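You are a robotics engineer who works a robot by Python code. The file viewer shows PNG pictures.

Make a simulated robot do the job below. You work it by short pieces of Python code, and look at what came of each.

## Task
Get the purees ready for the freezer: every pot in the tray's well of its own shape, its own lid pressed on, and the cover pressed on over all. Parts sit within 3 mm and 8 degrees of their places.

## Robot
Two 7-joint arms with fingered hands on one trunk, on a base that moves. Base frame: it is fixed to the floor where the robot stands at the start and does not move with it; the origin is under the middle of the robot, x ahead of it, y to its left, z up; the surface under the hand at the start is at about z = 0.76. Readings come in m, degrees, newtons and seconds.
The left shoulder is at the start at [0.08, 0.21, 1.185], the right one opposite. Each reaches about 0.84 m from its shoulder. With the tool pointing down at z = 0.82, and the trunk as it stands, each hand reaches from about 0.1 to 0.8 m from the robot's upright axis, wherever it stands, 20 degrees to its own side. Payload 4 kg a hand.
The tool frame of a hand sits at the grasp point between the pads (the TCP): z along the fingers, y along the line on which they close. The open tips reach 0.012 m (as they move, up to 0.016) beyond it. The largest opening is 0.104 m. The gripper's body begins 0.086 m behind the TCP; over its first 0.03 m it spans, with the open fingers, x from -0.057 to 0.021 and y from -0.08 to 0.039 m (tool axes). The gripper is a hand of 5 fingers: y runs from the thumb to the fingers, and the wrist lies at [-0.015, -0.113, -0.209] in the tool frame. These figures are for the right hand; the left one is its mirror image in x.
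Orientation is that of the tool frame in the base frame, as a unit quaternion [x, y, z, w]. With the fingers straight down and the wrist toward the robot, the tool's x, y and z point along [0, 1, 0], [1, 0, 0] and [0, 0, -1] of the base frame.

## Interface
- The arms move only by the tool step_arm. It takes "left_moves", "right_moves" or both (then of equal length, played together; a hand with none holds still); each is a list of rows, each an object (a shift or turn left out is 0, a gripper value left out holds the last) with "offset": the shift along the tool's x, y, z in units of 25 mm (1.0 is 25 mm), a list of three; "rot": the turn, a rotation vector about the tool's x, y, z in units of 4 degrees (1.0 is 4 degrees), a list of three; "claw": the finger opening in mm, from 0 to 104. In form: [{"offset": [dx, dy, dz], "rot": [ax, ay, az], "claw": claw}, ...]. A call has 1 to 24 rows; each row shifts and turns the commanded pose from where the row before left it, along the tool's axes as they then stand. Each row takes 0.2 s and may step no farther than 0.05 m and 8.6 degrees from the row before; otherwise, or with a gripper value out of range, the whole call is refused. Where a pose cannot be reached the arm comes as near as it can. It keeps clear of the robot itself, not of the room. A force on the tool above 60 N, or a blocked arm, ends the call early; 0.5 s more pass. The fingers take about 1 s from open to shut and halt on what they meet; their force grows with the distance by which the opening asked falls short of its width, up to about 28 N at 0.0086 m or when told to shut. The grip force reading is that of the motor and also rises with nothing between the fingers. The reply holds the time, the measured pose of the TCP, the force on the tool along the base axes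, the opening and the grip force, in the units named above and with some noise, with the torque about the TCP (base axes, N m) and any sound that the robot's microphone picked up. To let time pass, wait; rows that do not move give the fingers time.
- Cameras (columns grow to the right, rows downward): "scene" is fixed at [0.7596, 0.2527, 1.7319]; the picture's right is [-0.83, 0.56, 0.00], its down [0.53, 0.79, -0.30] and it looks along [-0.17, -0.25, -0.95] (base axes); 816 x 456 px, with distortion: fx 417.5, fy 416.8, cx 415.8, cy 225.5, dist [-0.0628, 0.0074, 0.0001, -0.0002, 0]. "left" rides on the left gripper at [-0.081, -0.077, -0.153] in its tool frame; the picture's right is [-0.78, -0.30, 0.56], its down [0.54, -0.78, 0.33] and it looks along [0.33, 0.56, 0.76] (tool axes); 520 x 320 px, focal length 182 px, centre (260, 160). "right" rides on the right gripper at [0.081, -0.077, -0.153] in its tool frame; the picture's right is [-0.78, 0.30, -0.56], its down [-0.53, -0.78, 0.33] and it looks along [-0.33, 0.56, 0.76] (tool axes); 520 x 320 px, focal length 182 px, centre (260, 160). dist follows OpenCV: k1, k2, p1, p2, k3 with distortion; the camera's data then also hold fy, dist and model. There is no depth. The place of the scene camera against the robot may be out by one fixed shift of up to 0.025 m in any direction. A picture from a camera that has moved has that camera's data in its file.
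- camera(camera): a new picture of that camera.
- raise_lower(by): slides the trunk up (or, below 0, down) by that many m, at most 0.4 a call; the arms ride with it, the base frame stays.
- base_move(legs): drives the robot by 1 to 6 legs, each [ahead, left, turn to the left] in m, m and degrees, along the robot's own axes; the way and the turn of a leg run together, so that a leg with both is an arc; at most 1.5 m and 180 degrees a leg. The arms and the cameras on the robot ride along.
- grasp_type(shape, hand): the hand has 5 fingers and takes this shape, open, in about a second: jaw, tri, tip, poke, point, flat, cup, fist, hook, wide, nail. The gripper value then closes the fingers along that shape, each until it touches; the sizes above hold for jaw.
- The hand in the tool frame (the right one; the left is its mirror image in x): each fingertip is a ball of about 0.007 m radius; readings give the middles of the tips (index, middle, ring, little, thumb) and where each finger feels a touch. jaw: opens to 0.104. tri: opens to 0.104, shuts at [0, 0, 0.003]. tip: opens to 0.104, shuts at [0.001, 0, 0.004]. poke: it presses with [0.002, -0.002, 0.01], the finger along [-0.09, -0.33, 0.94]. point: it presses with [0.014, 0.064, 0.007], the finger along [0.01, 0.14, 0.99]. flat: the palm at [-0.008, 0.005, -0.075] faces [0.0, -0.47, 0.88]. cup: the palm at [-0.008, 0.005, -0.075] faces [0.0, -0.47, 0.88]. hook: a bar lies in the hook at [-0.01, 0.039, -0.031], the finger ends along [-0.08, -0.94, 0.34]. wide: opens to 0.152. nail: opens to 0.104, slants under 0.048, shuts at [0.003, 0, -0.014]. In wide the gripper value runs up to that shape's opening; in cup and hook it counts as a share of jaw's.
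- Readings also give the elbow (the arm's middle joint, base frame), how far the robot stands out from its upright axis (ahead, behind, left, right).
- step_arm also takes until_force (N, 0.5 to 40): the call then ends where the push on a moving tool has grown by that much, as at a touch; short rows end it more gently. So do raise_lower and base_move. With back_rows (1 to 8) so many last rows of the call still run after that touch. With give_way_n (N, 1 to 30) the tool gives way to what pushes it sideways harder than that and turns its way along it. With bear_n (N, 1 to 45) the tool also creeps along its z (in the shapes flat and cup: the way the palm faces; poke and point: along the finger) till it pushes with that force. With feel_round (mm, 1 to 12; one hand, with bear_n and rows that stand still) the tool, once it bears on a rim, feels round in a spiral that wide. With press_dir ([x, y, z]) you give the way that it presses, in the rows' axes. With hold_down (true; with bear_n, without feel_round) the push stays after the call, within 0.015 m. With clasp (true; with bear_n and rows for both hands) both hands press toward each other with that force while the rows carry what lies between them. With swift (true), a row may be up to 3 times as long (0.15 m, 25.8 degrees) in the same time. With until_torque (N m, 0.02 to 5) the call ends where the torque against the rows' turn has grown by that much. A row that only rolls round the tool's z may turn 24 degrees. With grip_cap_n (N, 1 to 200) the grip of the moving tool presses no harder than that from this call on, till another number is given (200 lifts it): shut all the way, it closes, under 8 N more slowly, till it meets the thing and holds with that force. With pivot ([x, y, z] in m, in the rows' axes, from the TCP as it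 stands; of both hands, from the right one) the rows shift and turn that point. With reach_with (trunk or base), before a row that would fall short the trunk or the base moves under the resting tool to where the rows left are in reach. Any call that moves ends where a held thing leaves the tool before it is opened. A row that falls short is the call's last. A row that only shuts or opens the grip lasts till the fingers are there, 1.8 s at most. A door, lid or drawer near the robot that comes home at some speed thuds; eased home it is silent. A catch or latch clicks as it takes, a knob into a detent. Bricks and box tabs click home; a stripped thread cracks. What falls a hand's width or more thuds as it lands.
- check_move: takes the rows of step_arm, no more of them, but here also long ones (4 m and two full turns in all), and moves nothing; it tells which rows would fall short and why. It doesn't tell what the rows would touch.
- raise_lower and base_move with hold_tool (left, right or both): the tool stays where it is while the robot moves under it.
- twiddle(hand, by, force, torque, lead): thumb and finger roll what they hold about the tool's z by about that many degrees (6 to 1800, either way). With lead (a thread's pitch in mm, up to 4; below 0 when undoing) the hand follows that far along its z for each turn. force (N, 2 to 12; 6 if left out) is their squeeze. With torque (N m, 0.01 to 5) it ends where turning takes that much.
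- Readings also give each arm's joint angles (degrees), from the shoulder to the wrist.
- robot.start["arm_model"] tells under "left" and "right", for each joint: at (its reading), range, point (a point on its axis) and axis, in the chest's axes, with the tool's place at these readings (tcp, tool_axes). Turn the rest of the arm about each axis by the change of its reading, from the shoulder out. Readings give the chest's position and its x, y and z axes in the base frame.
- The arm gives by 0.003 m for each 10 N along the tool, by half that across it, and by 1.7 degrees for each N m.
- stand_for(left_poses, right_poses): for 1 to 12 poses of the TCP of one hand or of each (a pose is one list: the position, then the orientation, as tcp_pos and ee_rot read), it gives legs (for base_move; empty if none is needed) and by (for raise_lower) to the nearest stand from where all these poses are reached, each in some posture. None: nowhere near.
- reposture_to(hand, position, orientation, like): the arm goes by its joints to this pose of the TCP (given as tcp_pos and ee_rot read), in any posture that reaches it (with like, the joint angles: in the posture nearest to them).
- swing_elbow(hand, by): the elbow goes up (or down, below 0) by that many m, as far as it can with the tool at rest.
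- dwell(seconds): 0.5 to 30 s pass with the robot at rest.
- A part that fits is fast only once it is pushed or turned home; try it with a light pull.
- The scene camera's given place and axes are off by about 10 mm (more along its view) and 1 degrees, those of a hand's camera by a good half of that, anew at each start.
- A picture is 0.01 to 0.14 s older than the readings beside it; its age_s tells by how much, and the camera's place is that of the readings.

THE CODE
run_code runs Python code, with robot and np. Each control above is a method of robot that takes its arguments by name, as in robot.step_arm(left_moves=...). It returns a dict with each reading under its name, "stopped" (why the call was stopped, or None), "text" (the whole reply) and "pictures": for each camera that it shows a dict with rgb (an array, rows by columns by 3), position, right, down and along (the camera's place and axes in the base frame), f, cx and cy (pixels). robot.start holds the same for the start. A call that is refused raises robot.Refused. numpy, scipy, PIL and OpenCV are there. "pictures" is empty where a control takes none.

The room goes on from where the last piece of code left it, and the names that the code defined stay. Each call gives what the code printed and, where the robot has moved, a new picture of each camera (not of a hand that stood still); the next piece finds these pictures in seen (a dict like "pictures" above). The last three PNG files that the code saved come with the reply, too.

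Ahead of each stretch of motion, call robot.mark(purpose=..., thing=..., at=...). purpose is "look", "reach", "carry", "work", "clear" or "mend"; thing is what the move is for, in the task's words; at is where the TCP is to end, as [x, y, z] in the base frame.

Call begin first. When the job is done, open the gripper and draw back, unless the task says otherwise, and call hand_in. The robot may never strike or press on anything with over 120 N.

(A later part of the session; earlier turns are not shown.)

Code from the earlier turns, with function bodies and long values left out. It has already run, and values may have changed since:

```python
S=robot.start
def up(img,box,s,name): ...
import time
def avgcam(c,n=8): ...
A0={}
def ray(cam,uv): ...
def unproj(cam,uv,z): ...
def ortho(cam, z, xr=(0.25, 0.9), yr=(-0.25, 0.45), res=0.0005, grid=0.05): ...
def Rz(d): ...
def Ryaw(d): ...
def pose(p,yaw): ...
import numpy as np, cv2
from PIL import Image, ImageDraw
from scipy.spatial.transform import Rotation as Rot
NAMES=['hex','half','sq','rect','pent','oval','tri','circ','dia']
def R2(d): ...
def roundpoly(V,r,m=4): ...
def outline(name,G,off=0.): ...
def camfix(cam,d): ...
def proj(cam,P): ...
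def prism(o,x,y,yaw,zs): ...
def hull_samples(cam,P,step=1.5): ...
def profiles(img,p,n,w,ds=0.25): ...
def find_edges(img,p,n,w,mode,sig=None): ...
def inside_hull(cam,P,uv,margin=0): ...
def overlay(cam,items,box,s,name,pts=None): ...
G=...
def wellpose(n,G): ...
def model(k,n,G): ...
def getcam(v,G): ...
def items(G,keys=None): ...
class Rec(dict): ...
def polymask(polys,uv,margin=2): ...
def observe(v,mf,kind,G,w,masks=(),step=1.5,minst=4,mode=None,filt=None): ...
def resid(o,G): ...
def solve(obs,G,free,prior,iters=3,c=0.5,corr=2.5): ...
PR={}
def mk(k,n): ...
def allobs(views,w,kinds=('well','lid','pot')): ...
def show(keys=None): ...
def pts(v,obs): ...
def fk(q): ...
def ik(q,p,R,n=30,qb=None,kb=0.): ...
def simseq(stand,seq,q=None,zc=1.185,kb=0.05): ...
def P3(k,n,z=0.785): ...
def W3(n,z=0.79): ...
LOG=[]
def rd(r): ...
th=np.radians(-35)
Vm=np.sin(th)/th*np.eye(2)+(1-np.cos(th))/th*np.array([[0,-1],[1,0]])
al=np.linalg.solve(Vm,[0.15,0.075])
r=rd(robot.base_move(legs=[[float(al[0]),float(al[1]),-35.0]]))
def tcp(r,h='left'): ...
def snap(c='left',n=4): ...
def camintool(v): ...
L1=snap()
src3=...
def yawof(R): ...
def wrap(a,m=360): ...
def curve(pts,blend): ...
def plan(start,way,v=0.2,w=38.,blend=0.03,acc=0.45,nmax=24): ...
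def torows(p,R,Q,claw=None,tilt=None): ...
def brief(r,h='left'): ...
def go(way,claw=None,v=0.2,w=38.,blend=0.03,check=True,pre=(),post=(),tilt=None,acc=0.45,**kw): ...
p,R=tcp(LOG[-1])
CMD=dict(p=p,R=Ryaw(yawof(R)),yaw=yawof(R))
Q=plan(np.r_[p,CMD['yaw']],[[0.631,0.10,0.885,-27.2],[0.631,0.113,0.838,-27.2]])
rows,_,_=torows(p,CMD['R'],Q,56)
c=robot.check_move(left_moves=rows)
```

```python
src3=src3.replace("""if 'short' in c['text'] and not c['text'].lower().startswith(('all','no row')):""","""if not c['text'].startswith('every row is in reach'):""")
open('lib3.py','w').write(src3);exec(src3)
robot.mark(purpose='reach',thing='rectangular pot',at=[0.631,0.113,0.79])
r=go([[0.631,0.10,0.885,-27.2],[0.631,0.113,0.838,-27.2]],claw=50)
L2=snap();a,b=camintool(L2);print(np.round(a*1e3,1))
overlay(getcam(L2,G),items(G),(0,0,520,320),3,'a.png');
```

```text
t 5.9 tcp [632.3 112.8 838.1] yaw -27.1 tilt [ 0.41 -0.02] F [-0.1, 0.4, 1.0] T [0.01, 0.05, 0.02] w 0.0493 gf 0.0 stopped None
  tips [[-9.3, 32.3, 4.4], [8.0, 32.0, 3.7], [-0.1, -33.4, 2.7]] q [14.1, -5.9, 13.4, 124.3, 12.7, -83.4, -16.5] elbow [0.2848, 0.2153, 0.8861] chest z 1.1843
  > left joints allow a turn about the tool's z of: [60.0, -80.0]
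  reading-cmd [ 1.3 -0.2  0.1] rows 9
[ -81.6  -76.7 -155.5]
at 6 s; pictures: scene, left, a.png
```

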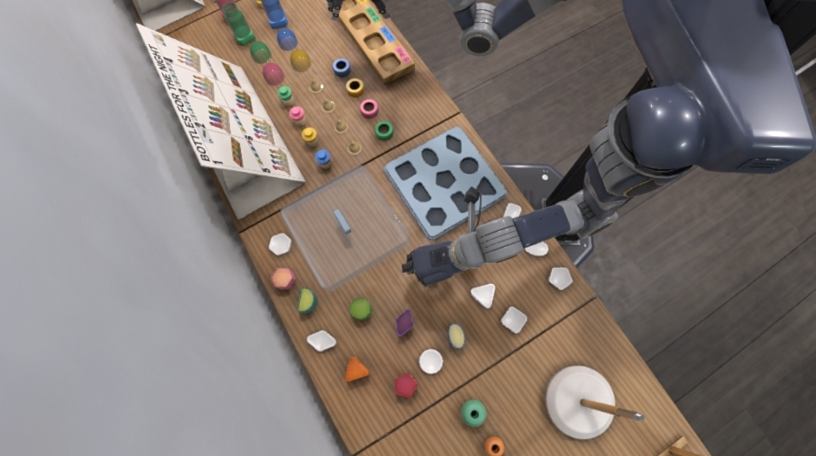

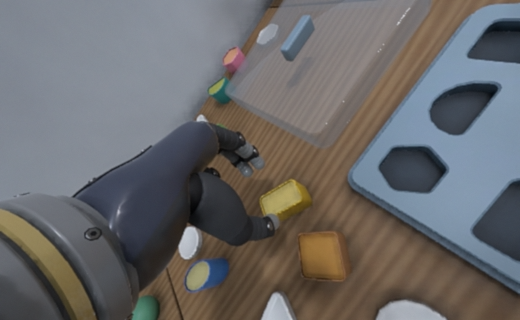

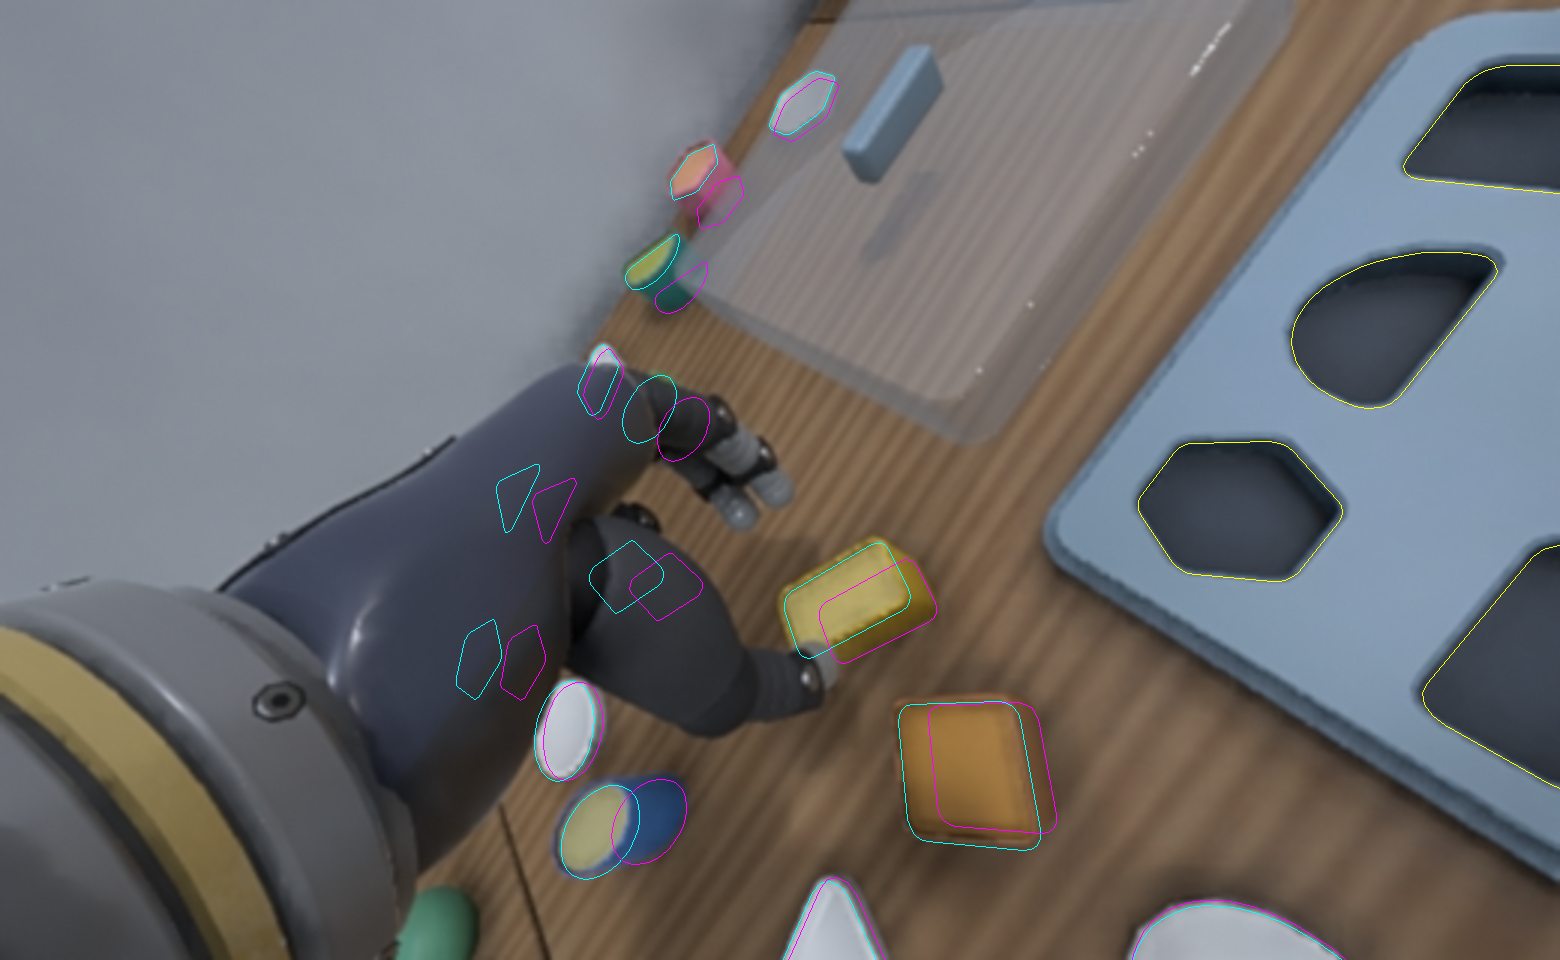

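```python
S2=snap('scene')
a=ortho(getcam(A0['scene'],G),0.79,xr=(0.3,1.0),yr=(-0.35,0.4),res=0.001);b=ortho(getcam(S2,G),0.79,xr=(0.3,1.0),yr=(-0.35,0.4),res=0.001)
Image.fromarray(np.hstack([a,b])).save('a.png')
d=np.abs(S2['f32']-A0['scene']['f32']).max(2)
Image.fromarray(np.clip(d*5,0,255).astype(np.uint8)).resize((1632,912)).save('b.png')
up(L2['rgb'],(215,130,365,300),8,'c.png')
print(LOG[-1]['text'])
```

```text
t: 5.9
left_tcp_pos: [0.6323, 0.1128, 0.8381]
left_ee_rot: [0.853, 0.522, -0.002, -0.003]
left_force: [-0.1, 0.4, 1.0]
left_torque: [0.01, 0.05, 0.02]
left_gripper_width: 0.0493
left_gripper_force: 0.0
left_shape: tri
left_fingertips: [[-0.0093, 0.0323, 0.0044], [0.008, 0.032, 0.0037], [0.0248, -0.007, -0.0553], [0.0353, -0.0086, -0.0617], [-0.0001, -0.0334, 0.0027]]
left_joint angles: [14.1, -5.9, 13.4, 124.3, 12.7, -83.4, -16.5]
left_elbow: [0.2848, 0.2153, 0.8861]
right_tcp_pos: [0.4599, -0.4369, 0.9881]
right_ee_rot: [0.887, 0.461, 0.0, -0.001]
right_force: [-0.2, -0.8, 0.1]
right_torque: [-0.03, -0.02, 0.01]
right_gripper_width: 0.1036
right_gripper_force: 0.0
right_shape: jaw
right_fingertips: [[0.0066, 0.058, 0.0023], [-0.0103, 0.0594, 0.0036], [-0.0285, 0.0586, 0.0002], [-0.0432, 0.0571, -0.0188], [-0.0007, -0.0599, 0.0021]]
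right_joint angles: [8.2, 42.6, -1.0, 99.4, 5.2, -105.1, -4.2]
right_elbow: [0.2306, -0.2731, 0.9506]
left joints allow a turn about the tool's z of: [60.0, -80.0]
trunk travel left (down, up): [-0.56, 0.28]
robot x, y, heading: [0.1508, 0.0791, -35.3]
stands out: [0.626, 0.27, 0.373, 0.304]
chest position: [0.1511, 0.0753, 1.1843]
chest axes: [[0.8182, -0.575, -0.002], [0.575, 0.8182, 0.0], [0.0017, -0.0012, 1.0]]
at 6 s; pictures: a.png, b.png, c.png
```

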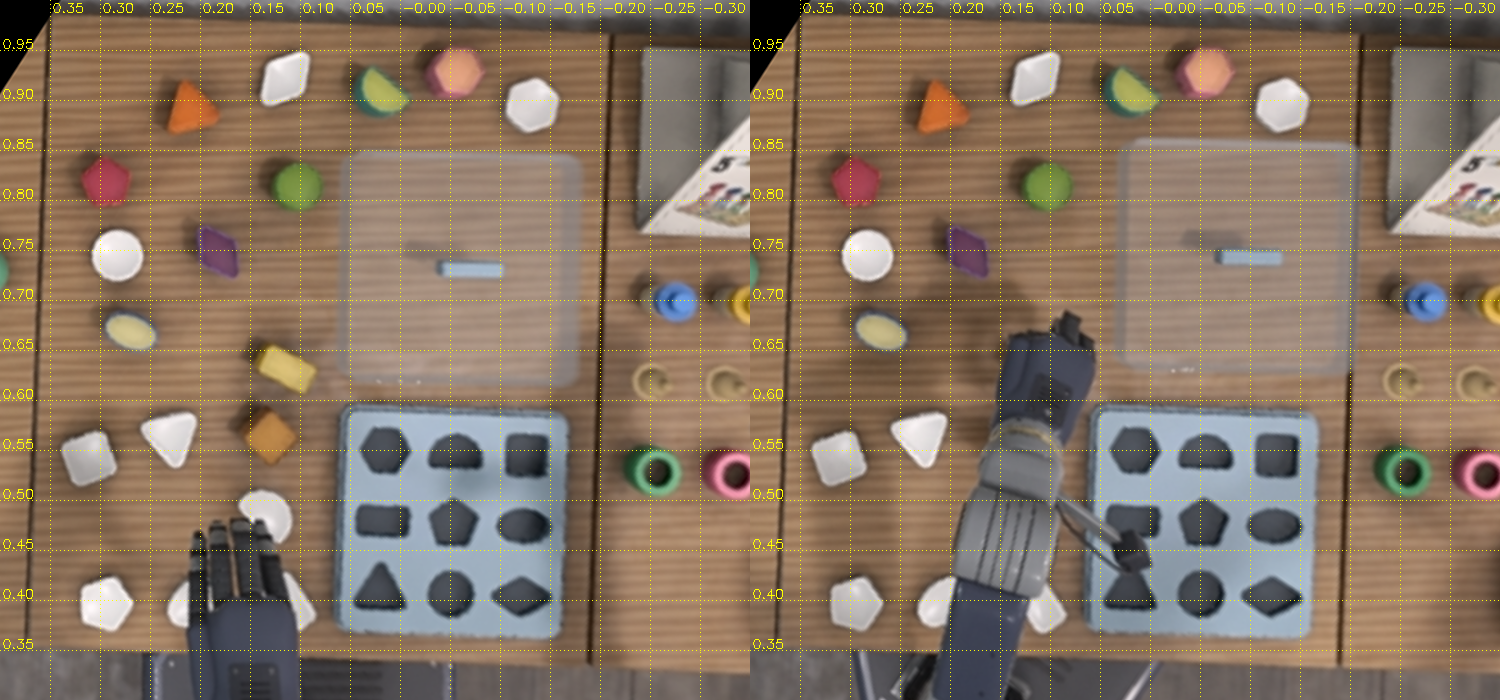

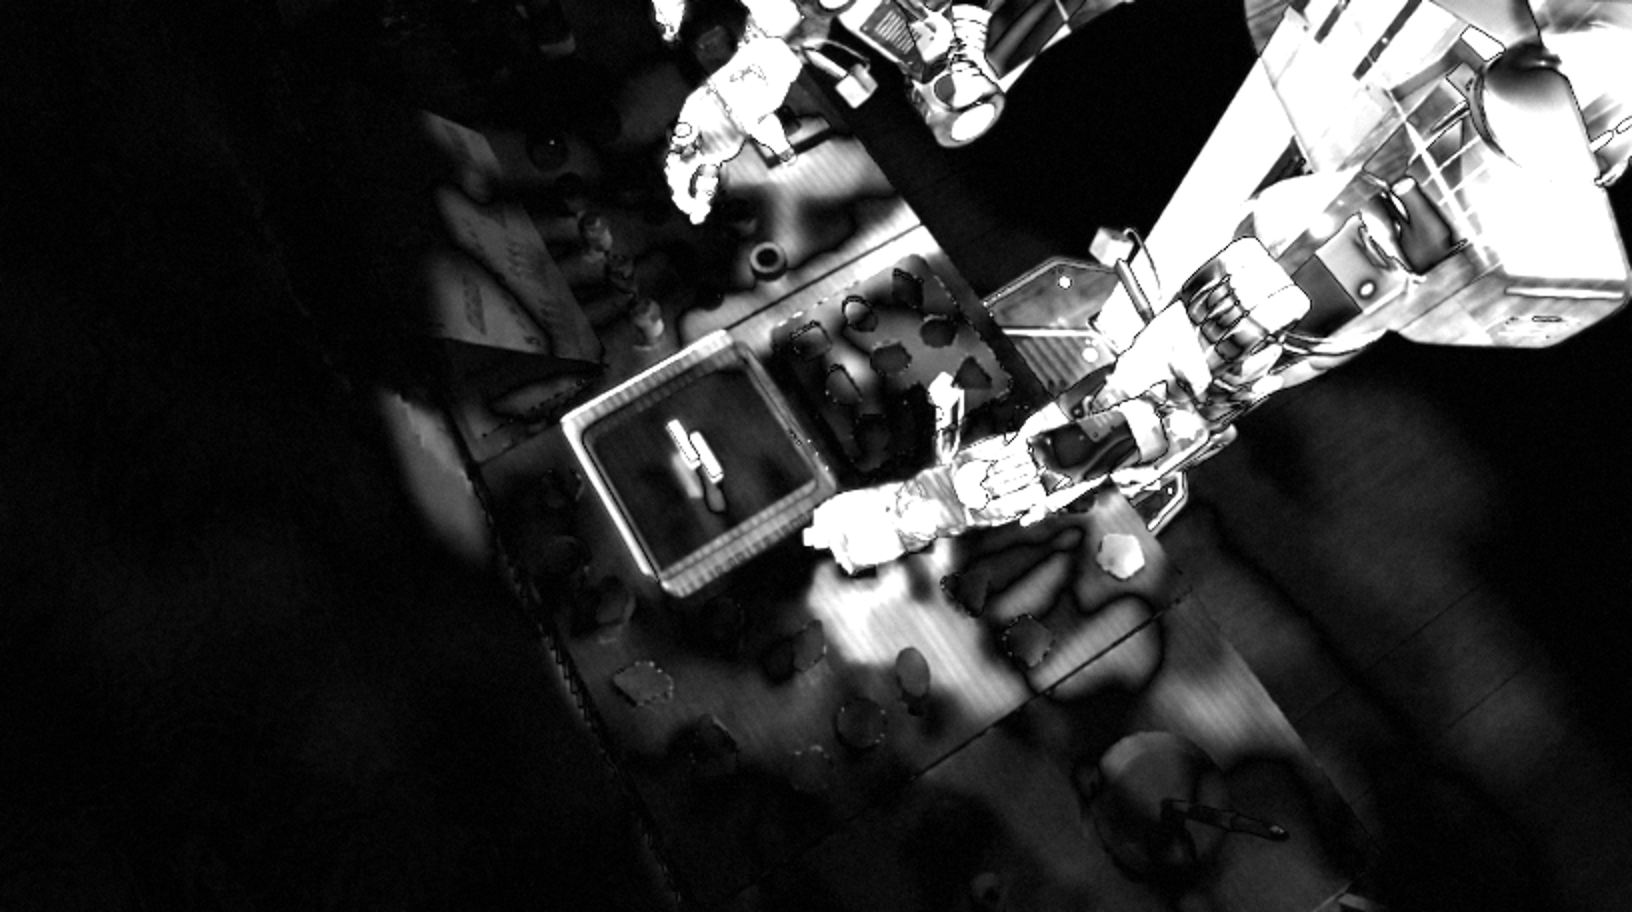

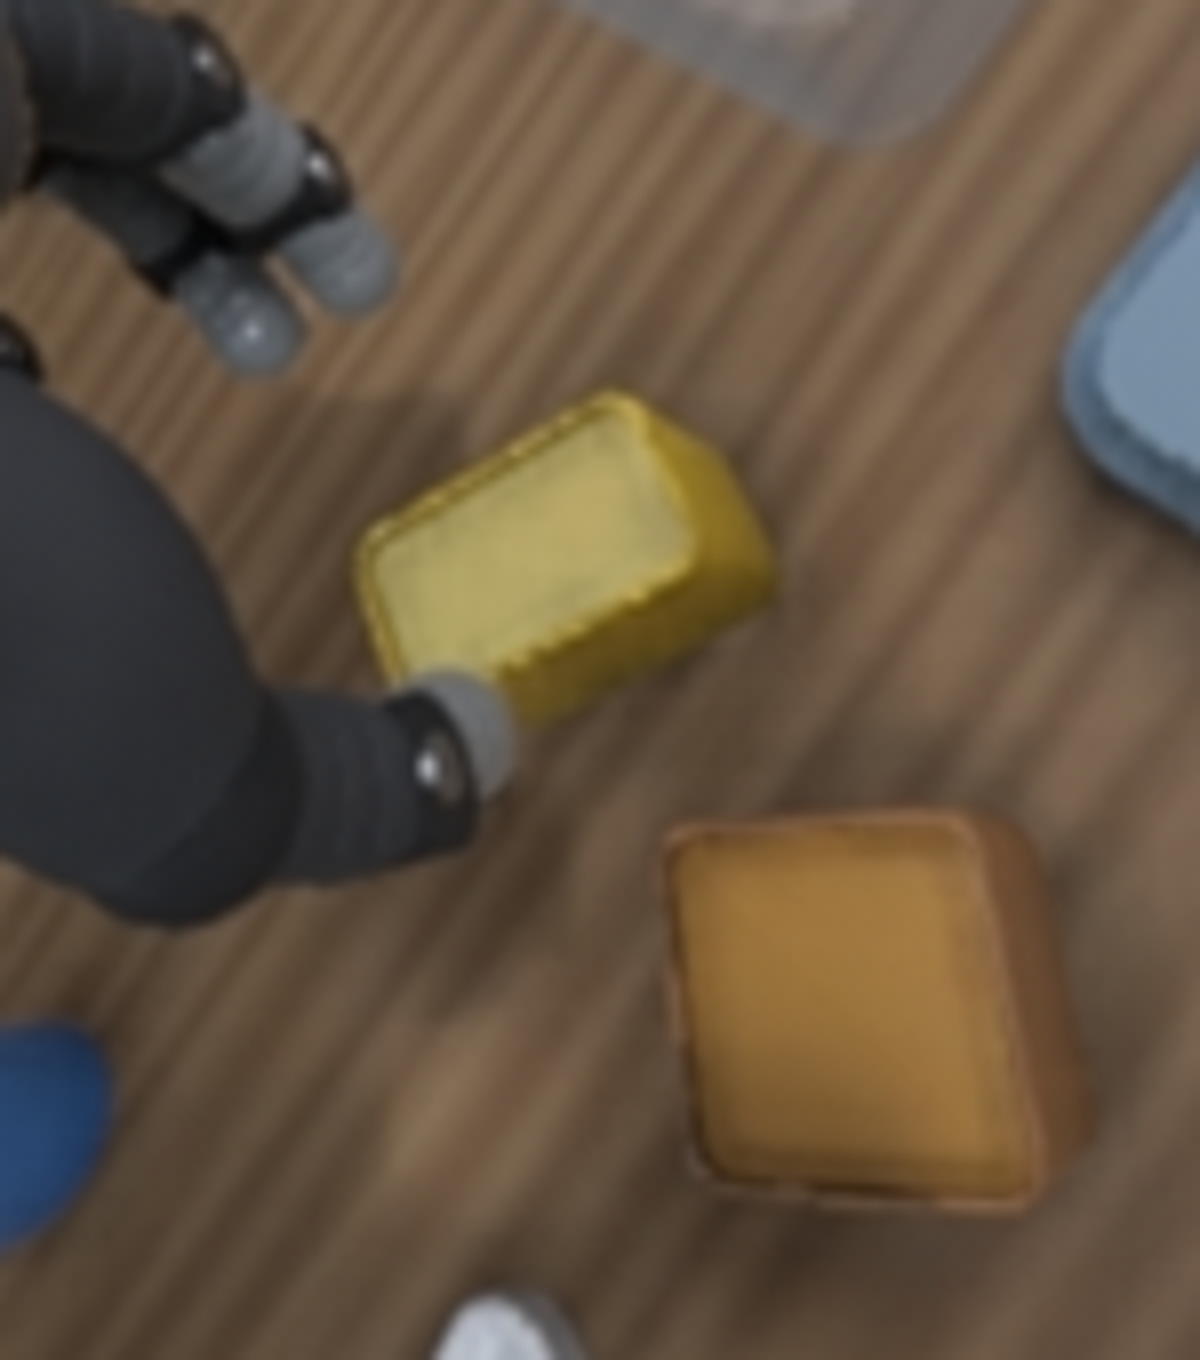

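```python
def getcam(v,G):
    c=v['name']
    if 'id' in v:
        d=np.array([G[f"v{v['id']}_{i}"] for i in range(6)]);v=camfix(v,d)
    return camfix(v,[G[f'{c}{i}'] for i in range(6)]+[G['pp']])
def circ(p,r): t=np.arange(12)*np.pi/6;return np.array(p)+r*np.c_[np.cos(t),np.sin(t)]
def chull(*a): return cv2.convexHull(np.vstack(a).astype(np.float32))[:,0]
BODY=[(0,190),(75,188),(150,143),(190,118),(214,122),(224,150),(205,172),(194,225),(145,292),(140,320),(0,320)]
def handmasks(v):
    cam=getcam(v,G);p,R=tcp(v['read']);T=np.array(v['read']['left_fingertips'])[[0,1,4]];uv=proj(cam,p+T@R.T)
    fing=chull(circ((208,138),16),circ((208,160),12),circ(uv[0],10),circ(uv[1],10),circ((uv[0]+[208,128])/2+[3,-3],13))
    w=v['read']['left_gripper_width']
    th1=chull(circ((208,195),27),circ((237,222-150*max(w-0.05,0)),26));th2=chull(circ((240,226),17),circ(uv[2],12),circ(uv[2]+[-9,4],12))
    return [BODY,th1,th2],[fing]
NV=[0]
def addview(v,sp=0.7,sa=0.08):
    v['id']=NV[0];NV[0]+=1
    for i in range(6):G[f"v{v['id']}_{i}"]=0.;PR[f"v{v['id']}_{i}"]=(0,sp if i<3 else sa)
    a,b=handmasks(v);v['thumb']=a;v['mask']=v.get('mask',[])+a+b;v['gone']=set(GONE)
    return v
GONE=set()
addview(A0['left']);addview(L1);addview(L2)
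L2['mask'].append([(226,92),(283,0),(430,0),(428,15),(325,148)])
L1['mask'].append([(230,190),(265,128),(352,155),(355,170),(300,268)])
V=[A0['scene'],A0['left'],A0['right'],L1,L2]
G['hp']=33.5;G['rw']=G['r'];G['dw']=1.5
def allobs(views,w,kinds=('well','lid','pot')):
    obs=[]
    for v in views:
        for k in kinds:
            for n in NAMES:
                if (k,n) in v.get('gone',()):continue
                if k=='pot' and v['name']=='scene' and n in('oval','sq','half'):continue
                o=observe(v,mk(k,n),k,G,w)
                if o:
                    o['key']=(k,n);obs.append(o)
                    if k=='pot' and v['name']=='scene':o['sig']*=1.5
    return obs
del G['rw']
free=list(G.keys());t0=time.time()
for w,c in[(4,2),(3,1),(2,.6),(1.5,.5),(1.5,.5)]:
    obs=allobs(V,w);sd=solve(obs,G,free,PR,iters=2,c=c)
print(time.time()-t0);show([k for k in G if not k.startswith(('well','lid'))])
def drawmask(im,v,box,s):
    d=ImageDraw.Draw(im)
    for m in v['mask']:
        q=[tuple(x) for x in (np.array(m)-box[:2]+.5)*s];d.line(q+q[:1],fill=(0,255,0))
    return im
im=overlay(getcam(L2,G),items(G),(160,0,520,320),5,None,pts(L2,obs))
c=getcam(L2,G);p,R=tcp(L2['read']);T=np.array(L2['read']['left_fingertips'])[[0,1,4]]
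d=ImageDraw.Draw(im)
for P in p+T@R.T:
    u=proj(c,P);rr=0.007*c['f']/((P-c['position'])@c['along'])*5;u=(u-[160,0]+.5)*5;d.ellipse([u[0]-rr,u[1]-rr,u[0]+rr,u[1]+rr],outline=(255,128,0))
drawmask(im,L2,np.array([160,0]),5).save('a.png')
drawmask(overlay(getcam(L1,G),items(G),(160,100,520,320),4,None,pts(L1,obs)),L1,np.array([160,100]),4).save('b.png')
```

```text
7.127291440963745
r=5.5±0.2, hex_a=21.6±0.2, half_a=16.0±0.2, half_b=26.7±0.2, sq_a=20.3±0.2, rect_a=14.6±0.2, rect_b=26.4±0.2, pent_a=21.2±0.2, oval_a=16.6±0.2, oval_b=26.8±0.3, tri_a=17.3±0.2, circ_a=22.6±0.2, dia_a=19.7±0.2, dia_b=29.8±0.3, zt=762.1±2.4, hp=30.7±0.6, hl=4.1±0.7, ht=10.9±0.6, dw=1.04±0.20, dl=3.3±0.3, pitch=71.7±0.3, tx=470.5±1.8, ty=-60.1±1.7, tyaw=-1.93±0.27, pot_sq_x=560.0±2.3, pot_sq_y=126.7±2.2, pot_sq_w=43.5±0.8, pot_rect_x=628.9±2.4, pot_rect_y=110.9±2.4, pot_rect_w=-26.5±0.7, pot_oval_x=663.5±2.9, pot_oval_y=264.0±2.9, pot_oval_w=-19.5±1.8, pot_dia_x=744.8±2.8, pot_dia_y=179.4±2.9, pot_dia_w=-55.9±1.7, pot_circ_x=810.9±2.9, pot_circ_y=99.8±2.9, pot_circ_w=0.00±0.10, pot_pent_x=815.5±3.3, pot_pent_y=292.9±3.4, pot_pent_w=4.6±3.2, pot_tri_x=888.9±3.3, pot_tri_y=207.9±3.4, pot_tri_w=14.9±1.9, pot_half_x=898.6±3.2, pot_half_y=17.8±3.2, pot_half_w=140.8±2.3, pot_hex_x=925.0±3.1, pot_hex_y=-58.1±3.2, pot_hex_w=-6.1±3.8, scene0=10.1±4.7, scene1=8.3±4.3, scene2=-2.19±4.66, scene3=0.14±0.22, scene4=-1.03±0.22, scene5=-0.62±0.26, bias_scene_pot=0.10±0.13, bias_scene_lid=0.01±0.12, bias_scene_well=0.12±0.06, left0=3.00±2.23, left1=3.4±2.0, left2=1.44±2.12, left3=-0.25±0.16, left4=0.21±0.14, left5=-0.41±0.21, bias_left_pot=0.23±0.11, bias_left_lid=0.02±0.15, bias_left_well=0.12±0.08, right0=3.1±2.2, right1=3.7±2.0, right2=3.3±2.2, right3=-0.74±0.18, right4=-0.18±0.19, right5=0.17±0.22, bias_right_pot=0.35±0.13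, bias_right_lid=-0.22±0.19, bias_right_well=0.20±0.09, pp=-0.50±0.01, v0_0=-0.08±0.61, v0_1=-0.07±0.63, v0_2=0.01±0.58, v0_3=0.03±0.06, v0_4=0.00±0.07, v0_5=0.01±0.06, v1_0=-0.39±0.58, v1_1=0.30±0.62, v1_2=-0.47±0.57, v1_3=-0.03±0.07, v1_4=-0.00±0.07, v1_5=0.03±0.06, v2_0=0.53±0.51, v2_1=-0.17±0.57, v2_2=0.49±0.59, v2_3=-0.01±0.06, v2_4=0.00±0.06, v2_5=-0.05±0.06
at 6 s; pictures: a.png, b.png
```

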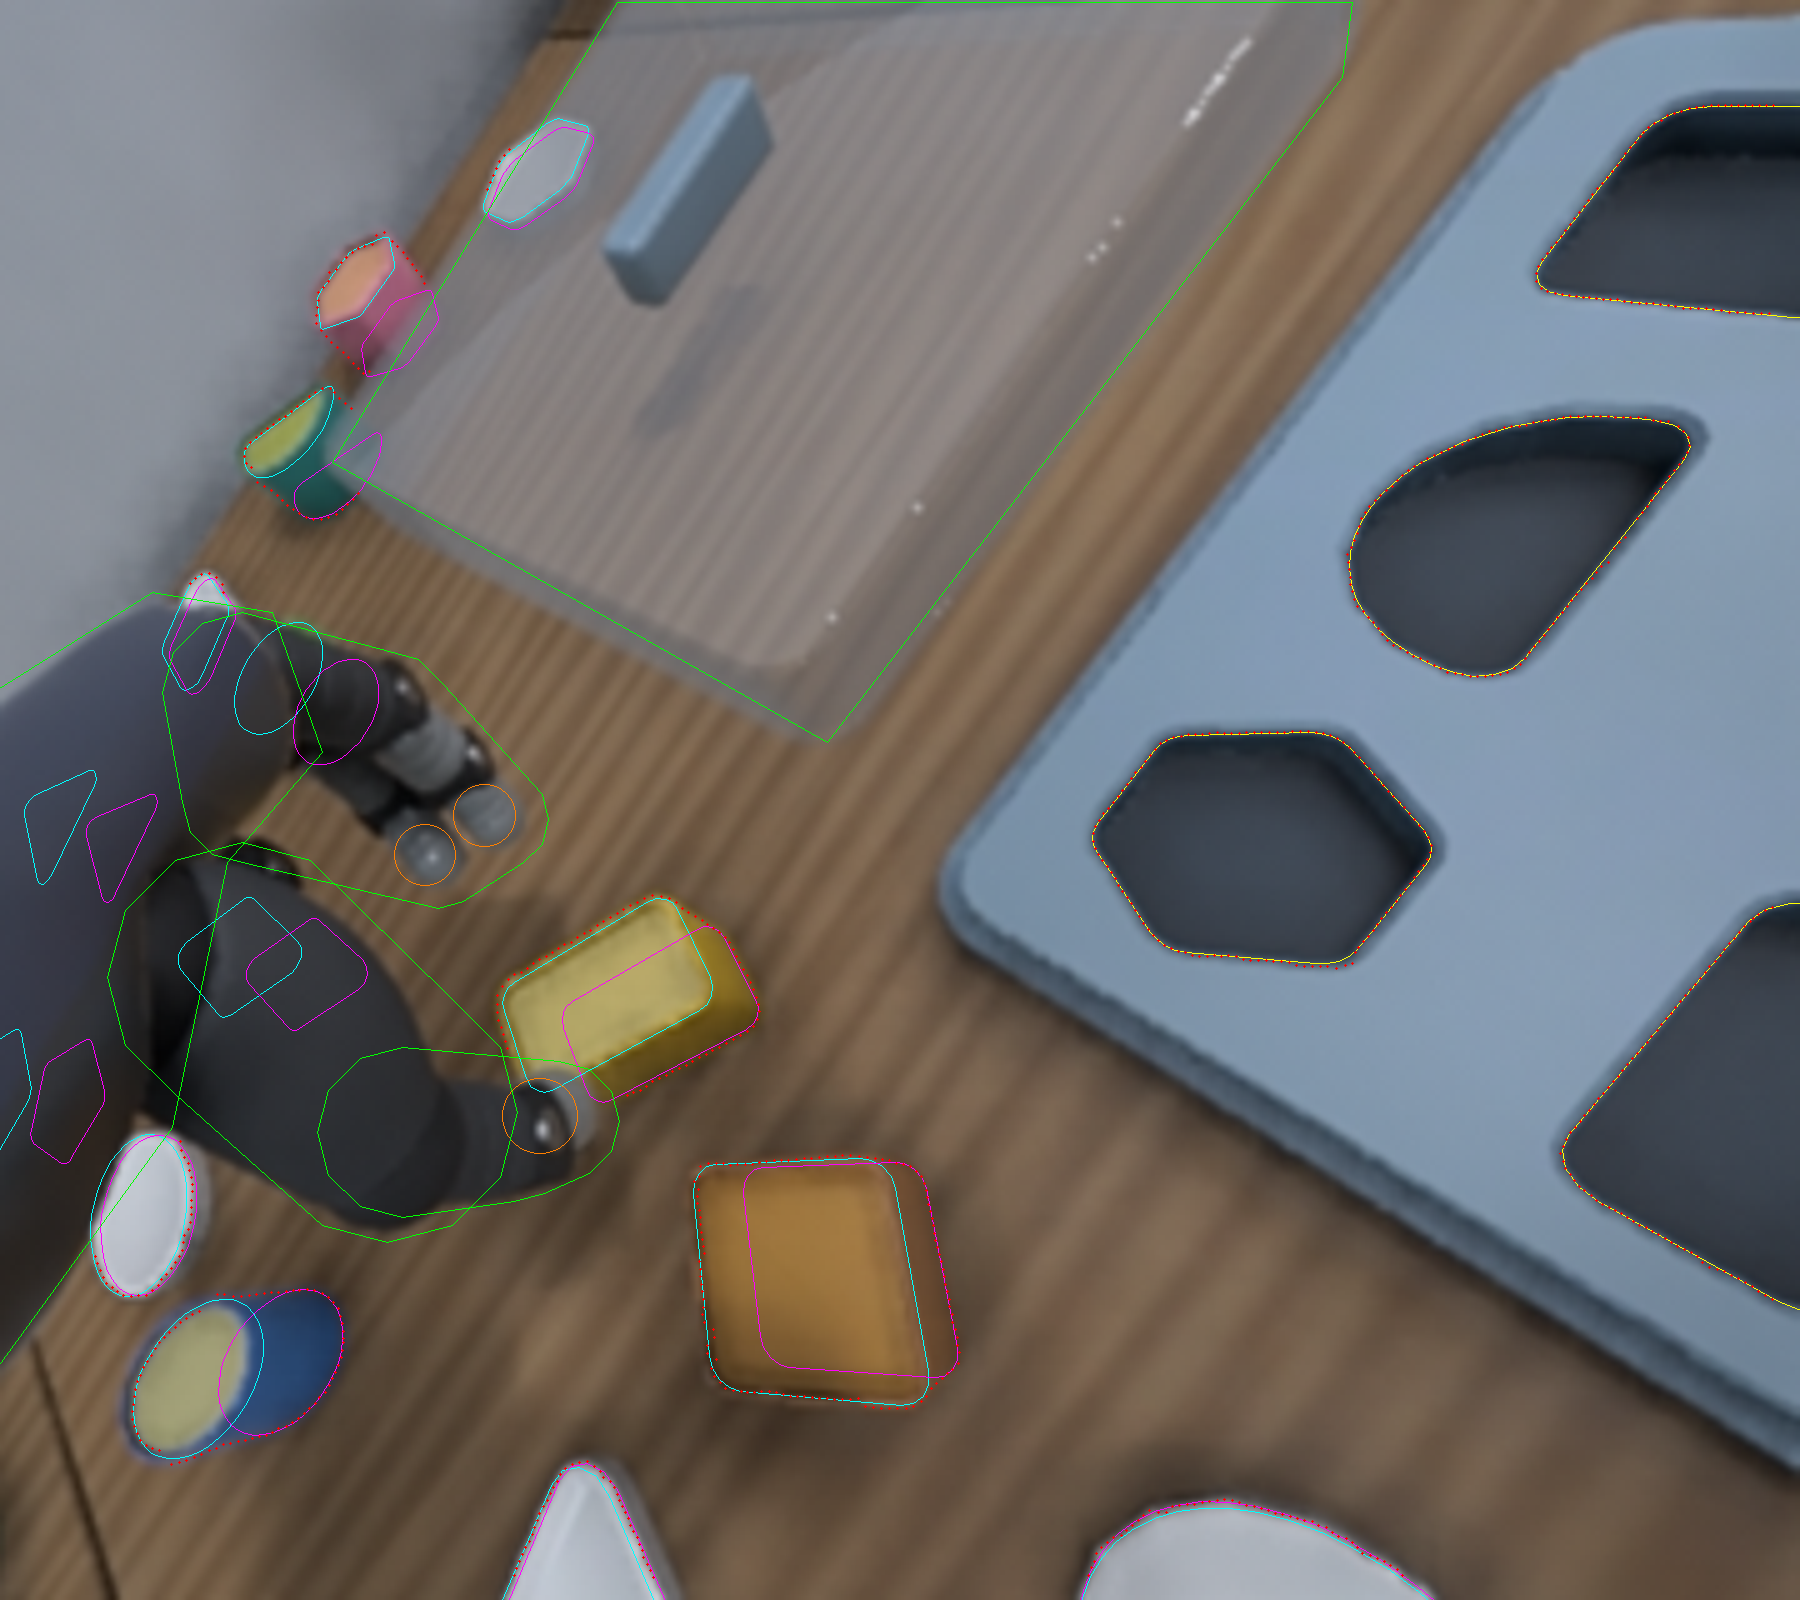

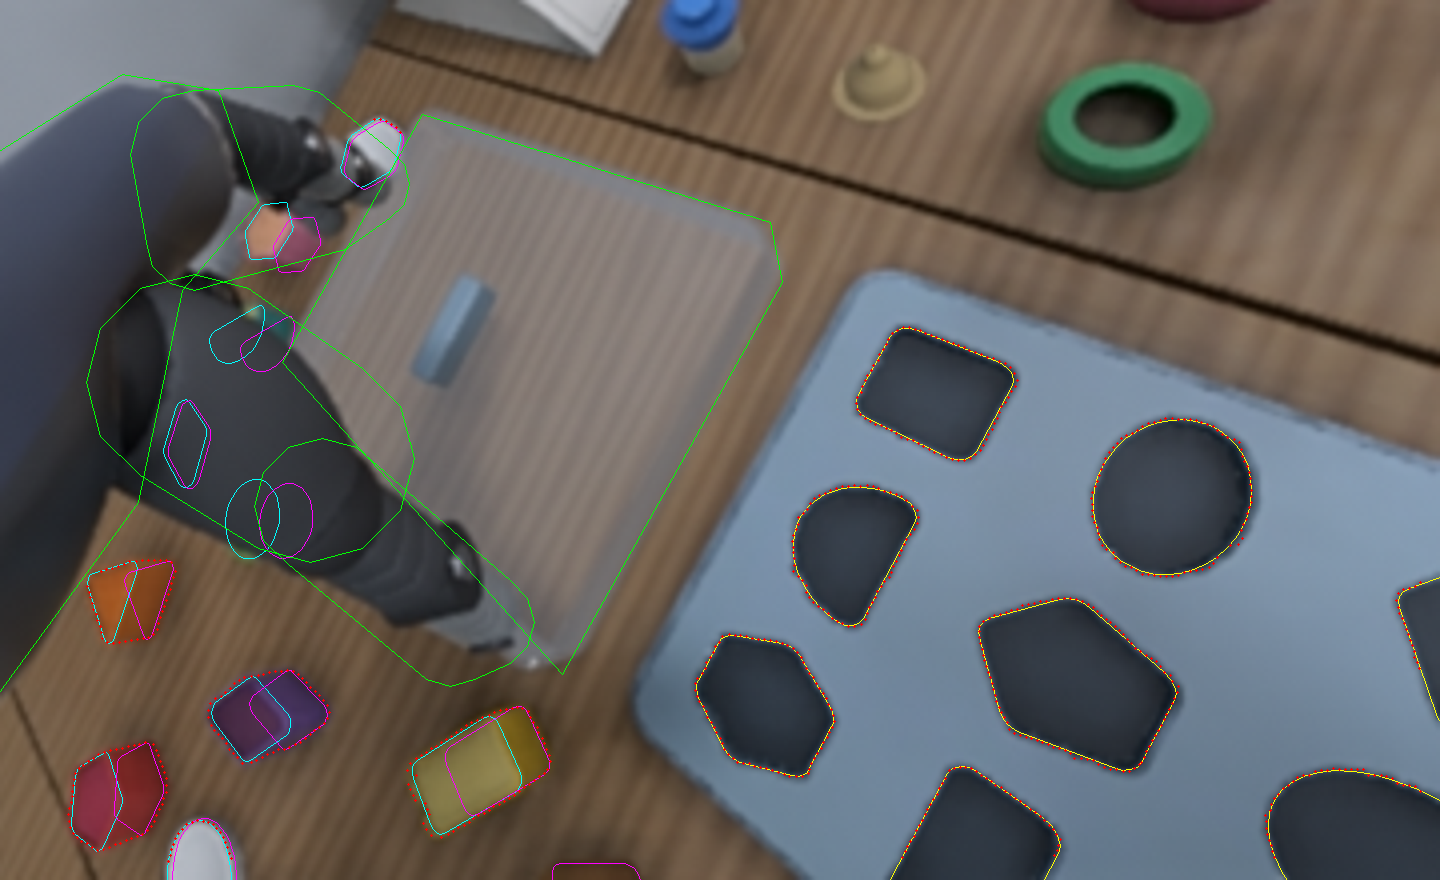

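```python
G['tp']=0.5;PR['tp']=(0.5,1.5);G['hl']=8.;G['hp']=34.;G['rp']=0.
def potpts(n,G):
    o=outline(n,G,0);b=outline(n,G,-G['tp'])
    return np.vstack([np.c_[o,np.full(len(o),G['hp'])],np.c_[b,np.zeros(len(o))]])*1e-3
def lidpts(n,G):
    o=outline(n,G,G['dl'])
    return np.vstack([np.c_[o,np.full(len(o),G['hl'])],np.c_[o,np.zeros(len(o))]])*1e-3
def Rzz(d):
    a=np.radians(d);c,s=np.cos(a),np.sin(a);return np.array([[c,-s,0],[s,c,0],[0,0,1.]])
def model(k,n,G):
    if k=='well': return prism(outline(n,G,G['dw']),*wellpose(n,G),[G['zt']+G['ht']])
    x,y,w=[G[f'{k}_{n}_{c}'] for c in 'xyw']
    return (potpts if k=='pot' else lidpts)(n,G)@Rzz(w).T+np.array([x,y,G['zt']])*1e-3
def sub(o,ok):
    if ok.sum()<5:return None
    o=dict(o)
    for k in('i','j','t','q','n','st'):o[k]=o[k][ok]
    return o
def prune(o,k):
    if o is None:return None
    cam=getcam(o['v'],G);P=o['mf'](G);X=P[o['i']]*(1-o['t'])+P[o['j']]*o['t']
    if k=='well':
        E=P[o['j']]-P[o['i']];nn=np.c_[E[:,1],-E[:,0],0*E[:,0]];nn/=np.linalg.norm(nn,axis=1)[:,None]+1e-12
        nn*=np.sign(np.sum(nn*(X-P.mean(0)),1))[:,None];d=cam['position']-X
        return sub(o,np.sum(nn*d,1)/d[:,2]<0.85)
    if k=='lid':
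        h=len(P)//2;T=P[o['i']%h]*(1-o['t'])+P[o['j']%h]*o['t']
        sep=np.sum((proj(cam,X)-proj(cam,T))*o['n'],1)
        return sub(o,(sep<0.6))
    return o
def allobs(views,w,kinds=('well','lid','pot')):
    obs=[]
    for v in views:
        for k in kinds:
            for n in NAMES:
                if (k,n) in v.get('gone',()):continue
                if k=='pot' and v['name']=='scene' and n in('oval','sq','half'):continue
                if k=='well' and ('pot',n) in v.get('placed',()):continue
                o=prune(observe(v,mk(k,n),k,G,w,masks=v.get('occ',())),k)
                if o:
                    o['key']=(k,n);obs.append(o)
                    if k=='pot' and v['name']=='scene':o['sig']*=1.5
    return obs
del G['rp']
free=list(G.keys());t0=time.time()
for w,c in[(3,1),(2,.6),(1.5,.5),(1.5,.5)]:
    obs=allobs(V,w);sd=solve(obs,G,free,PR,iters=2,c=c)
print(time.time()-t0);show([k for k in G if not k.startswith(('well','lid','v'))])
def tips_on(im,v,box,s):
    c=getcam(v,G);p,R=tcp(v['read']);T=np.array(v['read']['left_fingertips'])[[0,1,4]];d=ImageDraw.Draw(im)
    for P in p+T@R.T:
        u=proj(c,P);rr=0.007*c['f']/((P-c['position'])@c['along'])*s;u=(u-np.array(box[:2])+.5)*s;d.ellipse([u[0]-rr,u[1]-rr,u[0]+rr,u[1]+rr],outline=(255,128,0))
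    return im
box=(175,130,365,320)
tips_on(overlay(getcam(L2,G),items(G),box,8,None,pts(L2,obs)),L2,box,8).save('a.png')
overlay(getcam(V[2],G),items(G),(0,0,250,110),7,'b.png',pts(V[2],obs));
```

```text
6.212040185928345
r=6.0±0.3, hex_a=22.1±0.2, half_a=16.5±0.2, half_b=27.2±0.3, sq_a=20.8±0.2, rect_a=15.0±0.2, rect_b=26.9±0.2, pent_a=21.7±0.2, oval_a=17.1±0.2, oval_b=27.3±0.3, tri_a=17.9±0.2, circ_a=23.2±0.2, dia_a=20.3±0.3, dia_b=30.3±0.3, zt=760.3±2.4, hp=34.1±0.6, hl=8.3±0.8, ht=14.5±0.7, dw=0.57±0.22, dl=2.96±0.34, pitch=71.8±0.3, tx=470.8±1.8, ty=-59.9±1.7, tyaw=-1.97±0.27, pot_sq_x=561.0±2.3, pot_sq_y=127.7±2.2, pot_sq_w=43.4±0.8, pot_rect_x=630.4±2.4, pot_rect_y=112.1±2.4, pot_rect_w=-27.0±0.7, pot_oval_x=666.2±2.9, pot_oval_y=267.5±2.9, pot_oval_w=-16.4±1.7, pot_dia_x=746.7±2.8, pot_dia_y=180.5±2.9, pot_dia_w=-55.6±1.4, pot_circ_x=812.3±2.9, pot_circ_y=100.0±2.9, pot_circ_w=0.00±0.10, pot_pent_x=816.5±3.3, pot_pent_y=293.0±3.4, pot_pent_w=5.3±3.0, pot_tri_x=890.3±3.3, pot_tri_y=208.0±3.4, pot_tri_w=14.9±1.8, pot_half_x=901.1±3.2, pot_half_y=17.7±3.2, pot_half_w=141.5±2.3, pot_hex_x=927.3±3.1, pot_hex_y=-58.6±3.2, pot_hex_w=-6.9±3.6, scene0=7.4±4.7, scene1=6.7±4.7, scene2=-3.9±4.7, scene3=0.07±0.24, scene4=-0.89±0.22, scene5=-0.62±0.26, bias_scene_pot=0.03±0.13, bias_scene_lid=-0.04±0.15, bias_scene_well=0.10±0.06, left0=0.70±2.25, left1=2.18±1.99, left2=0.21±2.12, left3=-0.30±0.16, left4=0.31±0.14, left5=-0.34±0.21, bias_left_pot=-0.02±0.10, bias_left_lid=0.05±0.18, bias_left_well=0.12±0.08, right0=4.2±2.2, right1=2.76±2.03, right2=1.33±2.18, right3=-0.76±0.18, right4=-0.09±0.18, right5=0.21±0.22, bias_right_pot=0.03±0.14, bias_right_lid=0.02±0.22, bias_right_well=0.17±0.09, pp=-0.50±0.01, tp=0.51±0.23
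at 6 s; pictures: a.png, b.png
```

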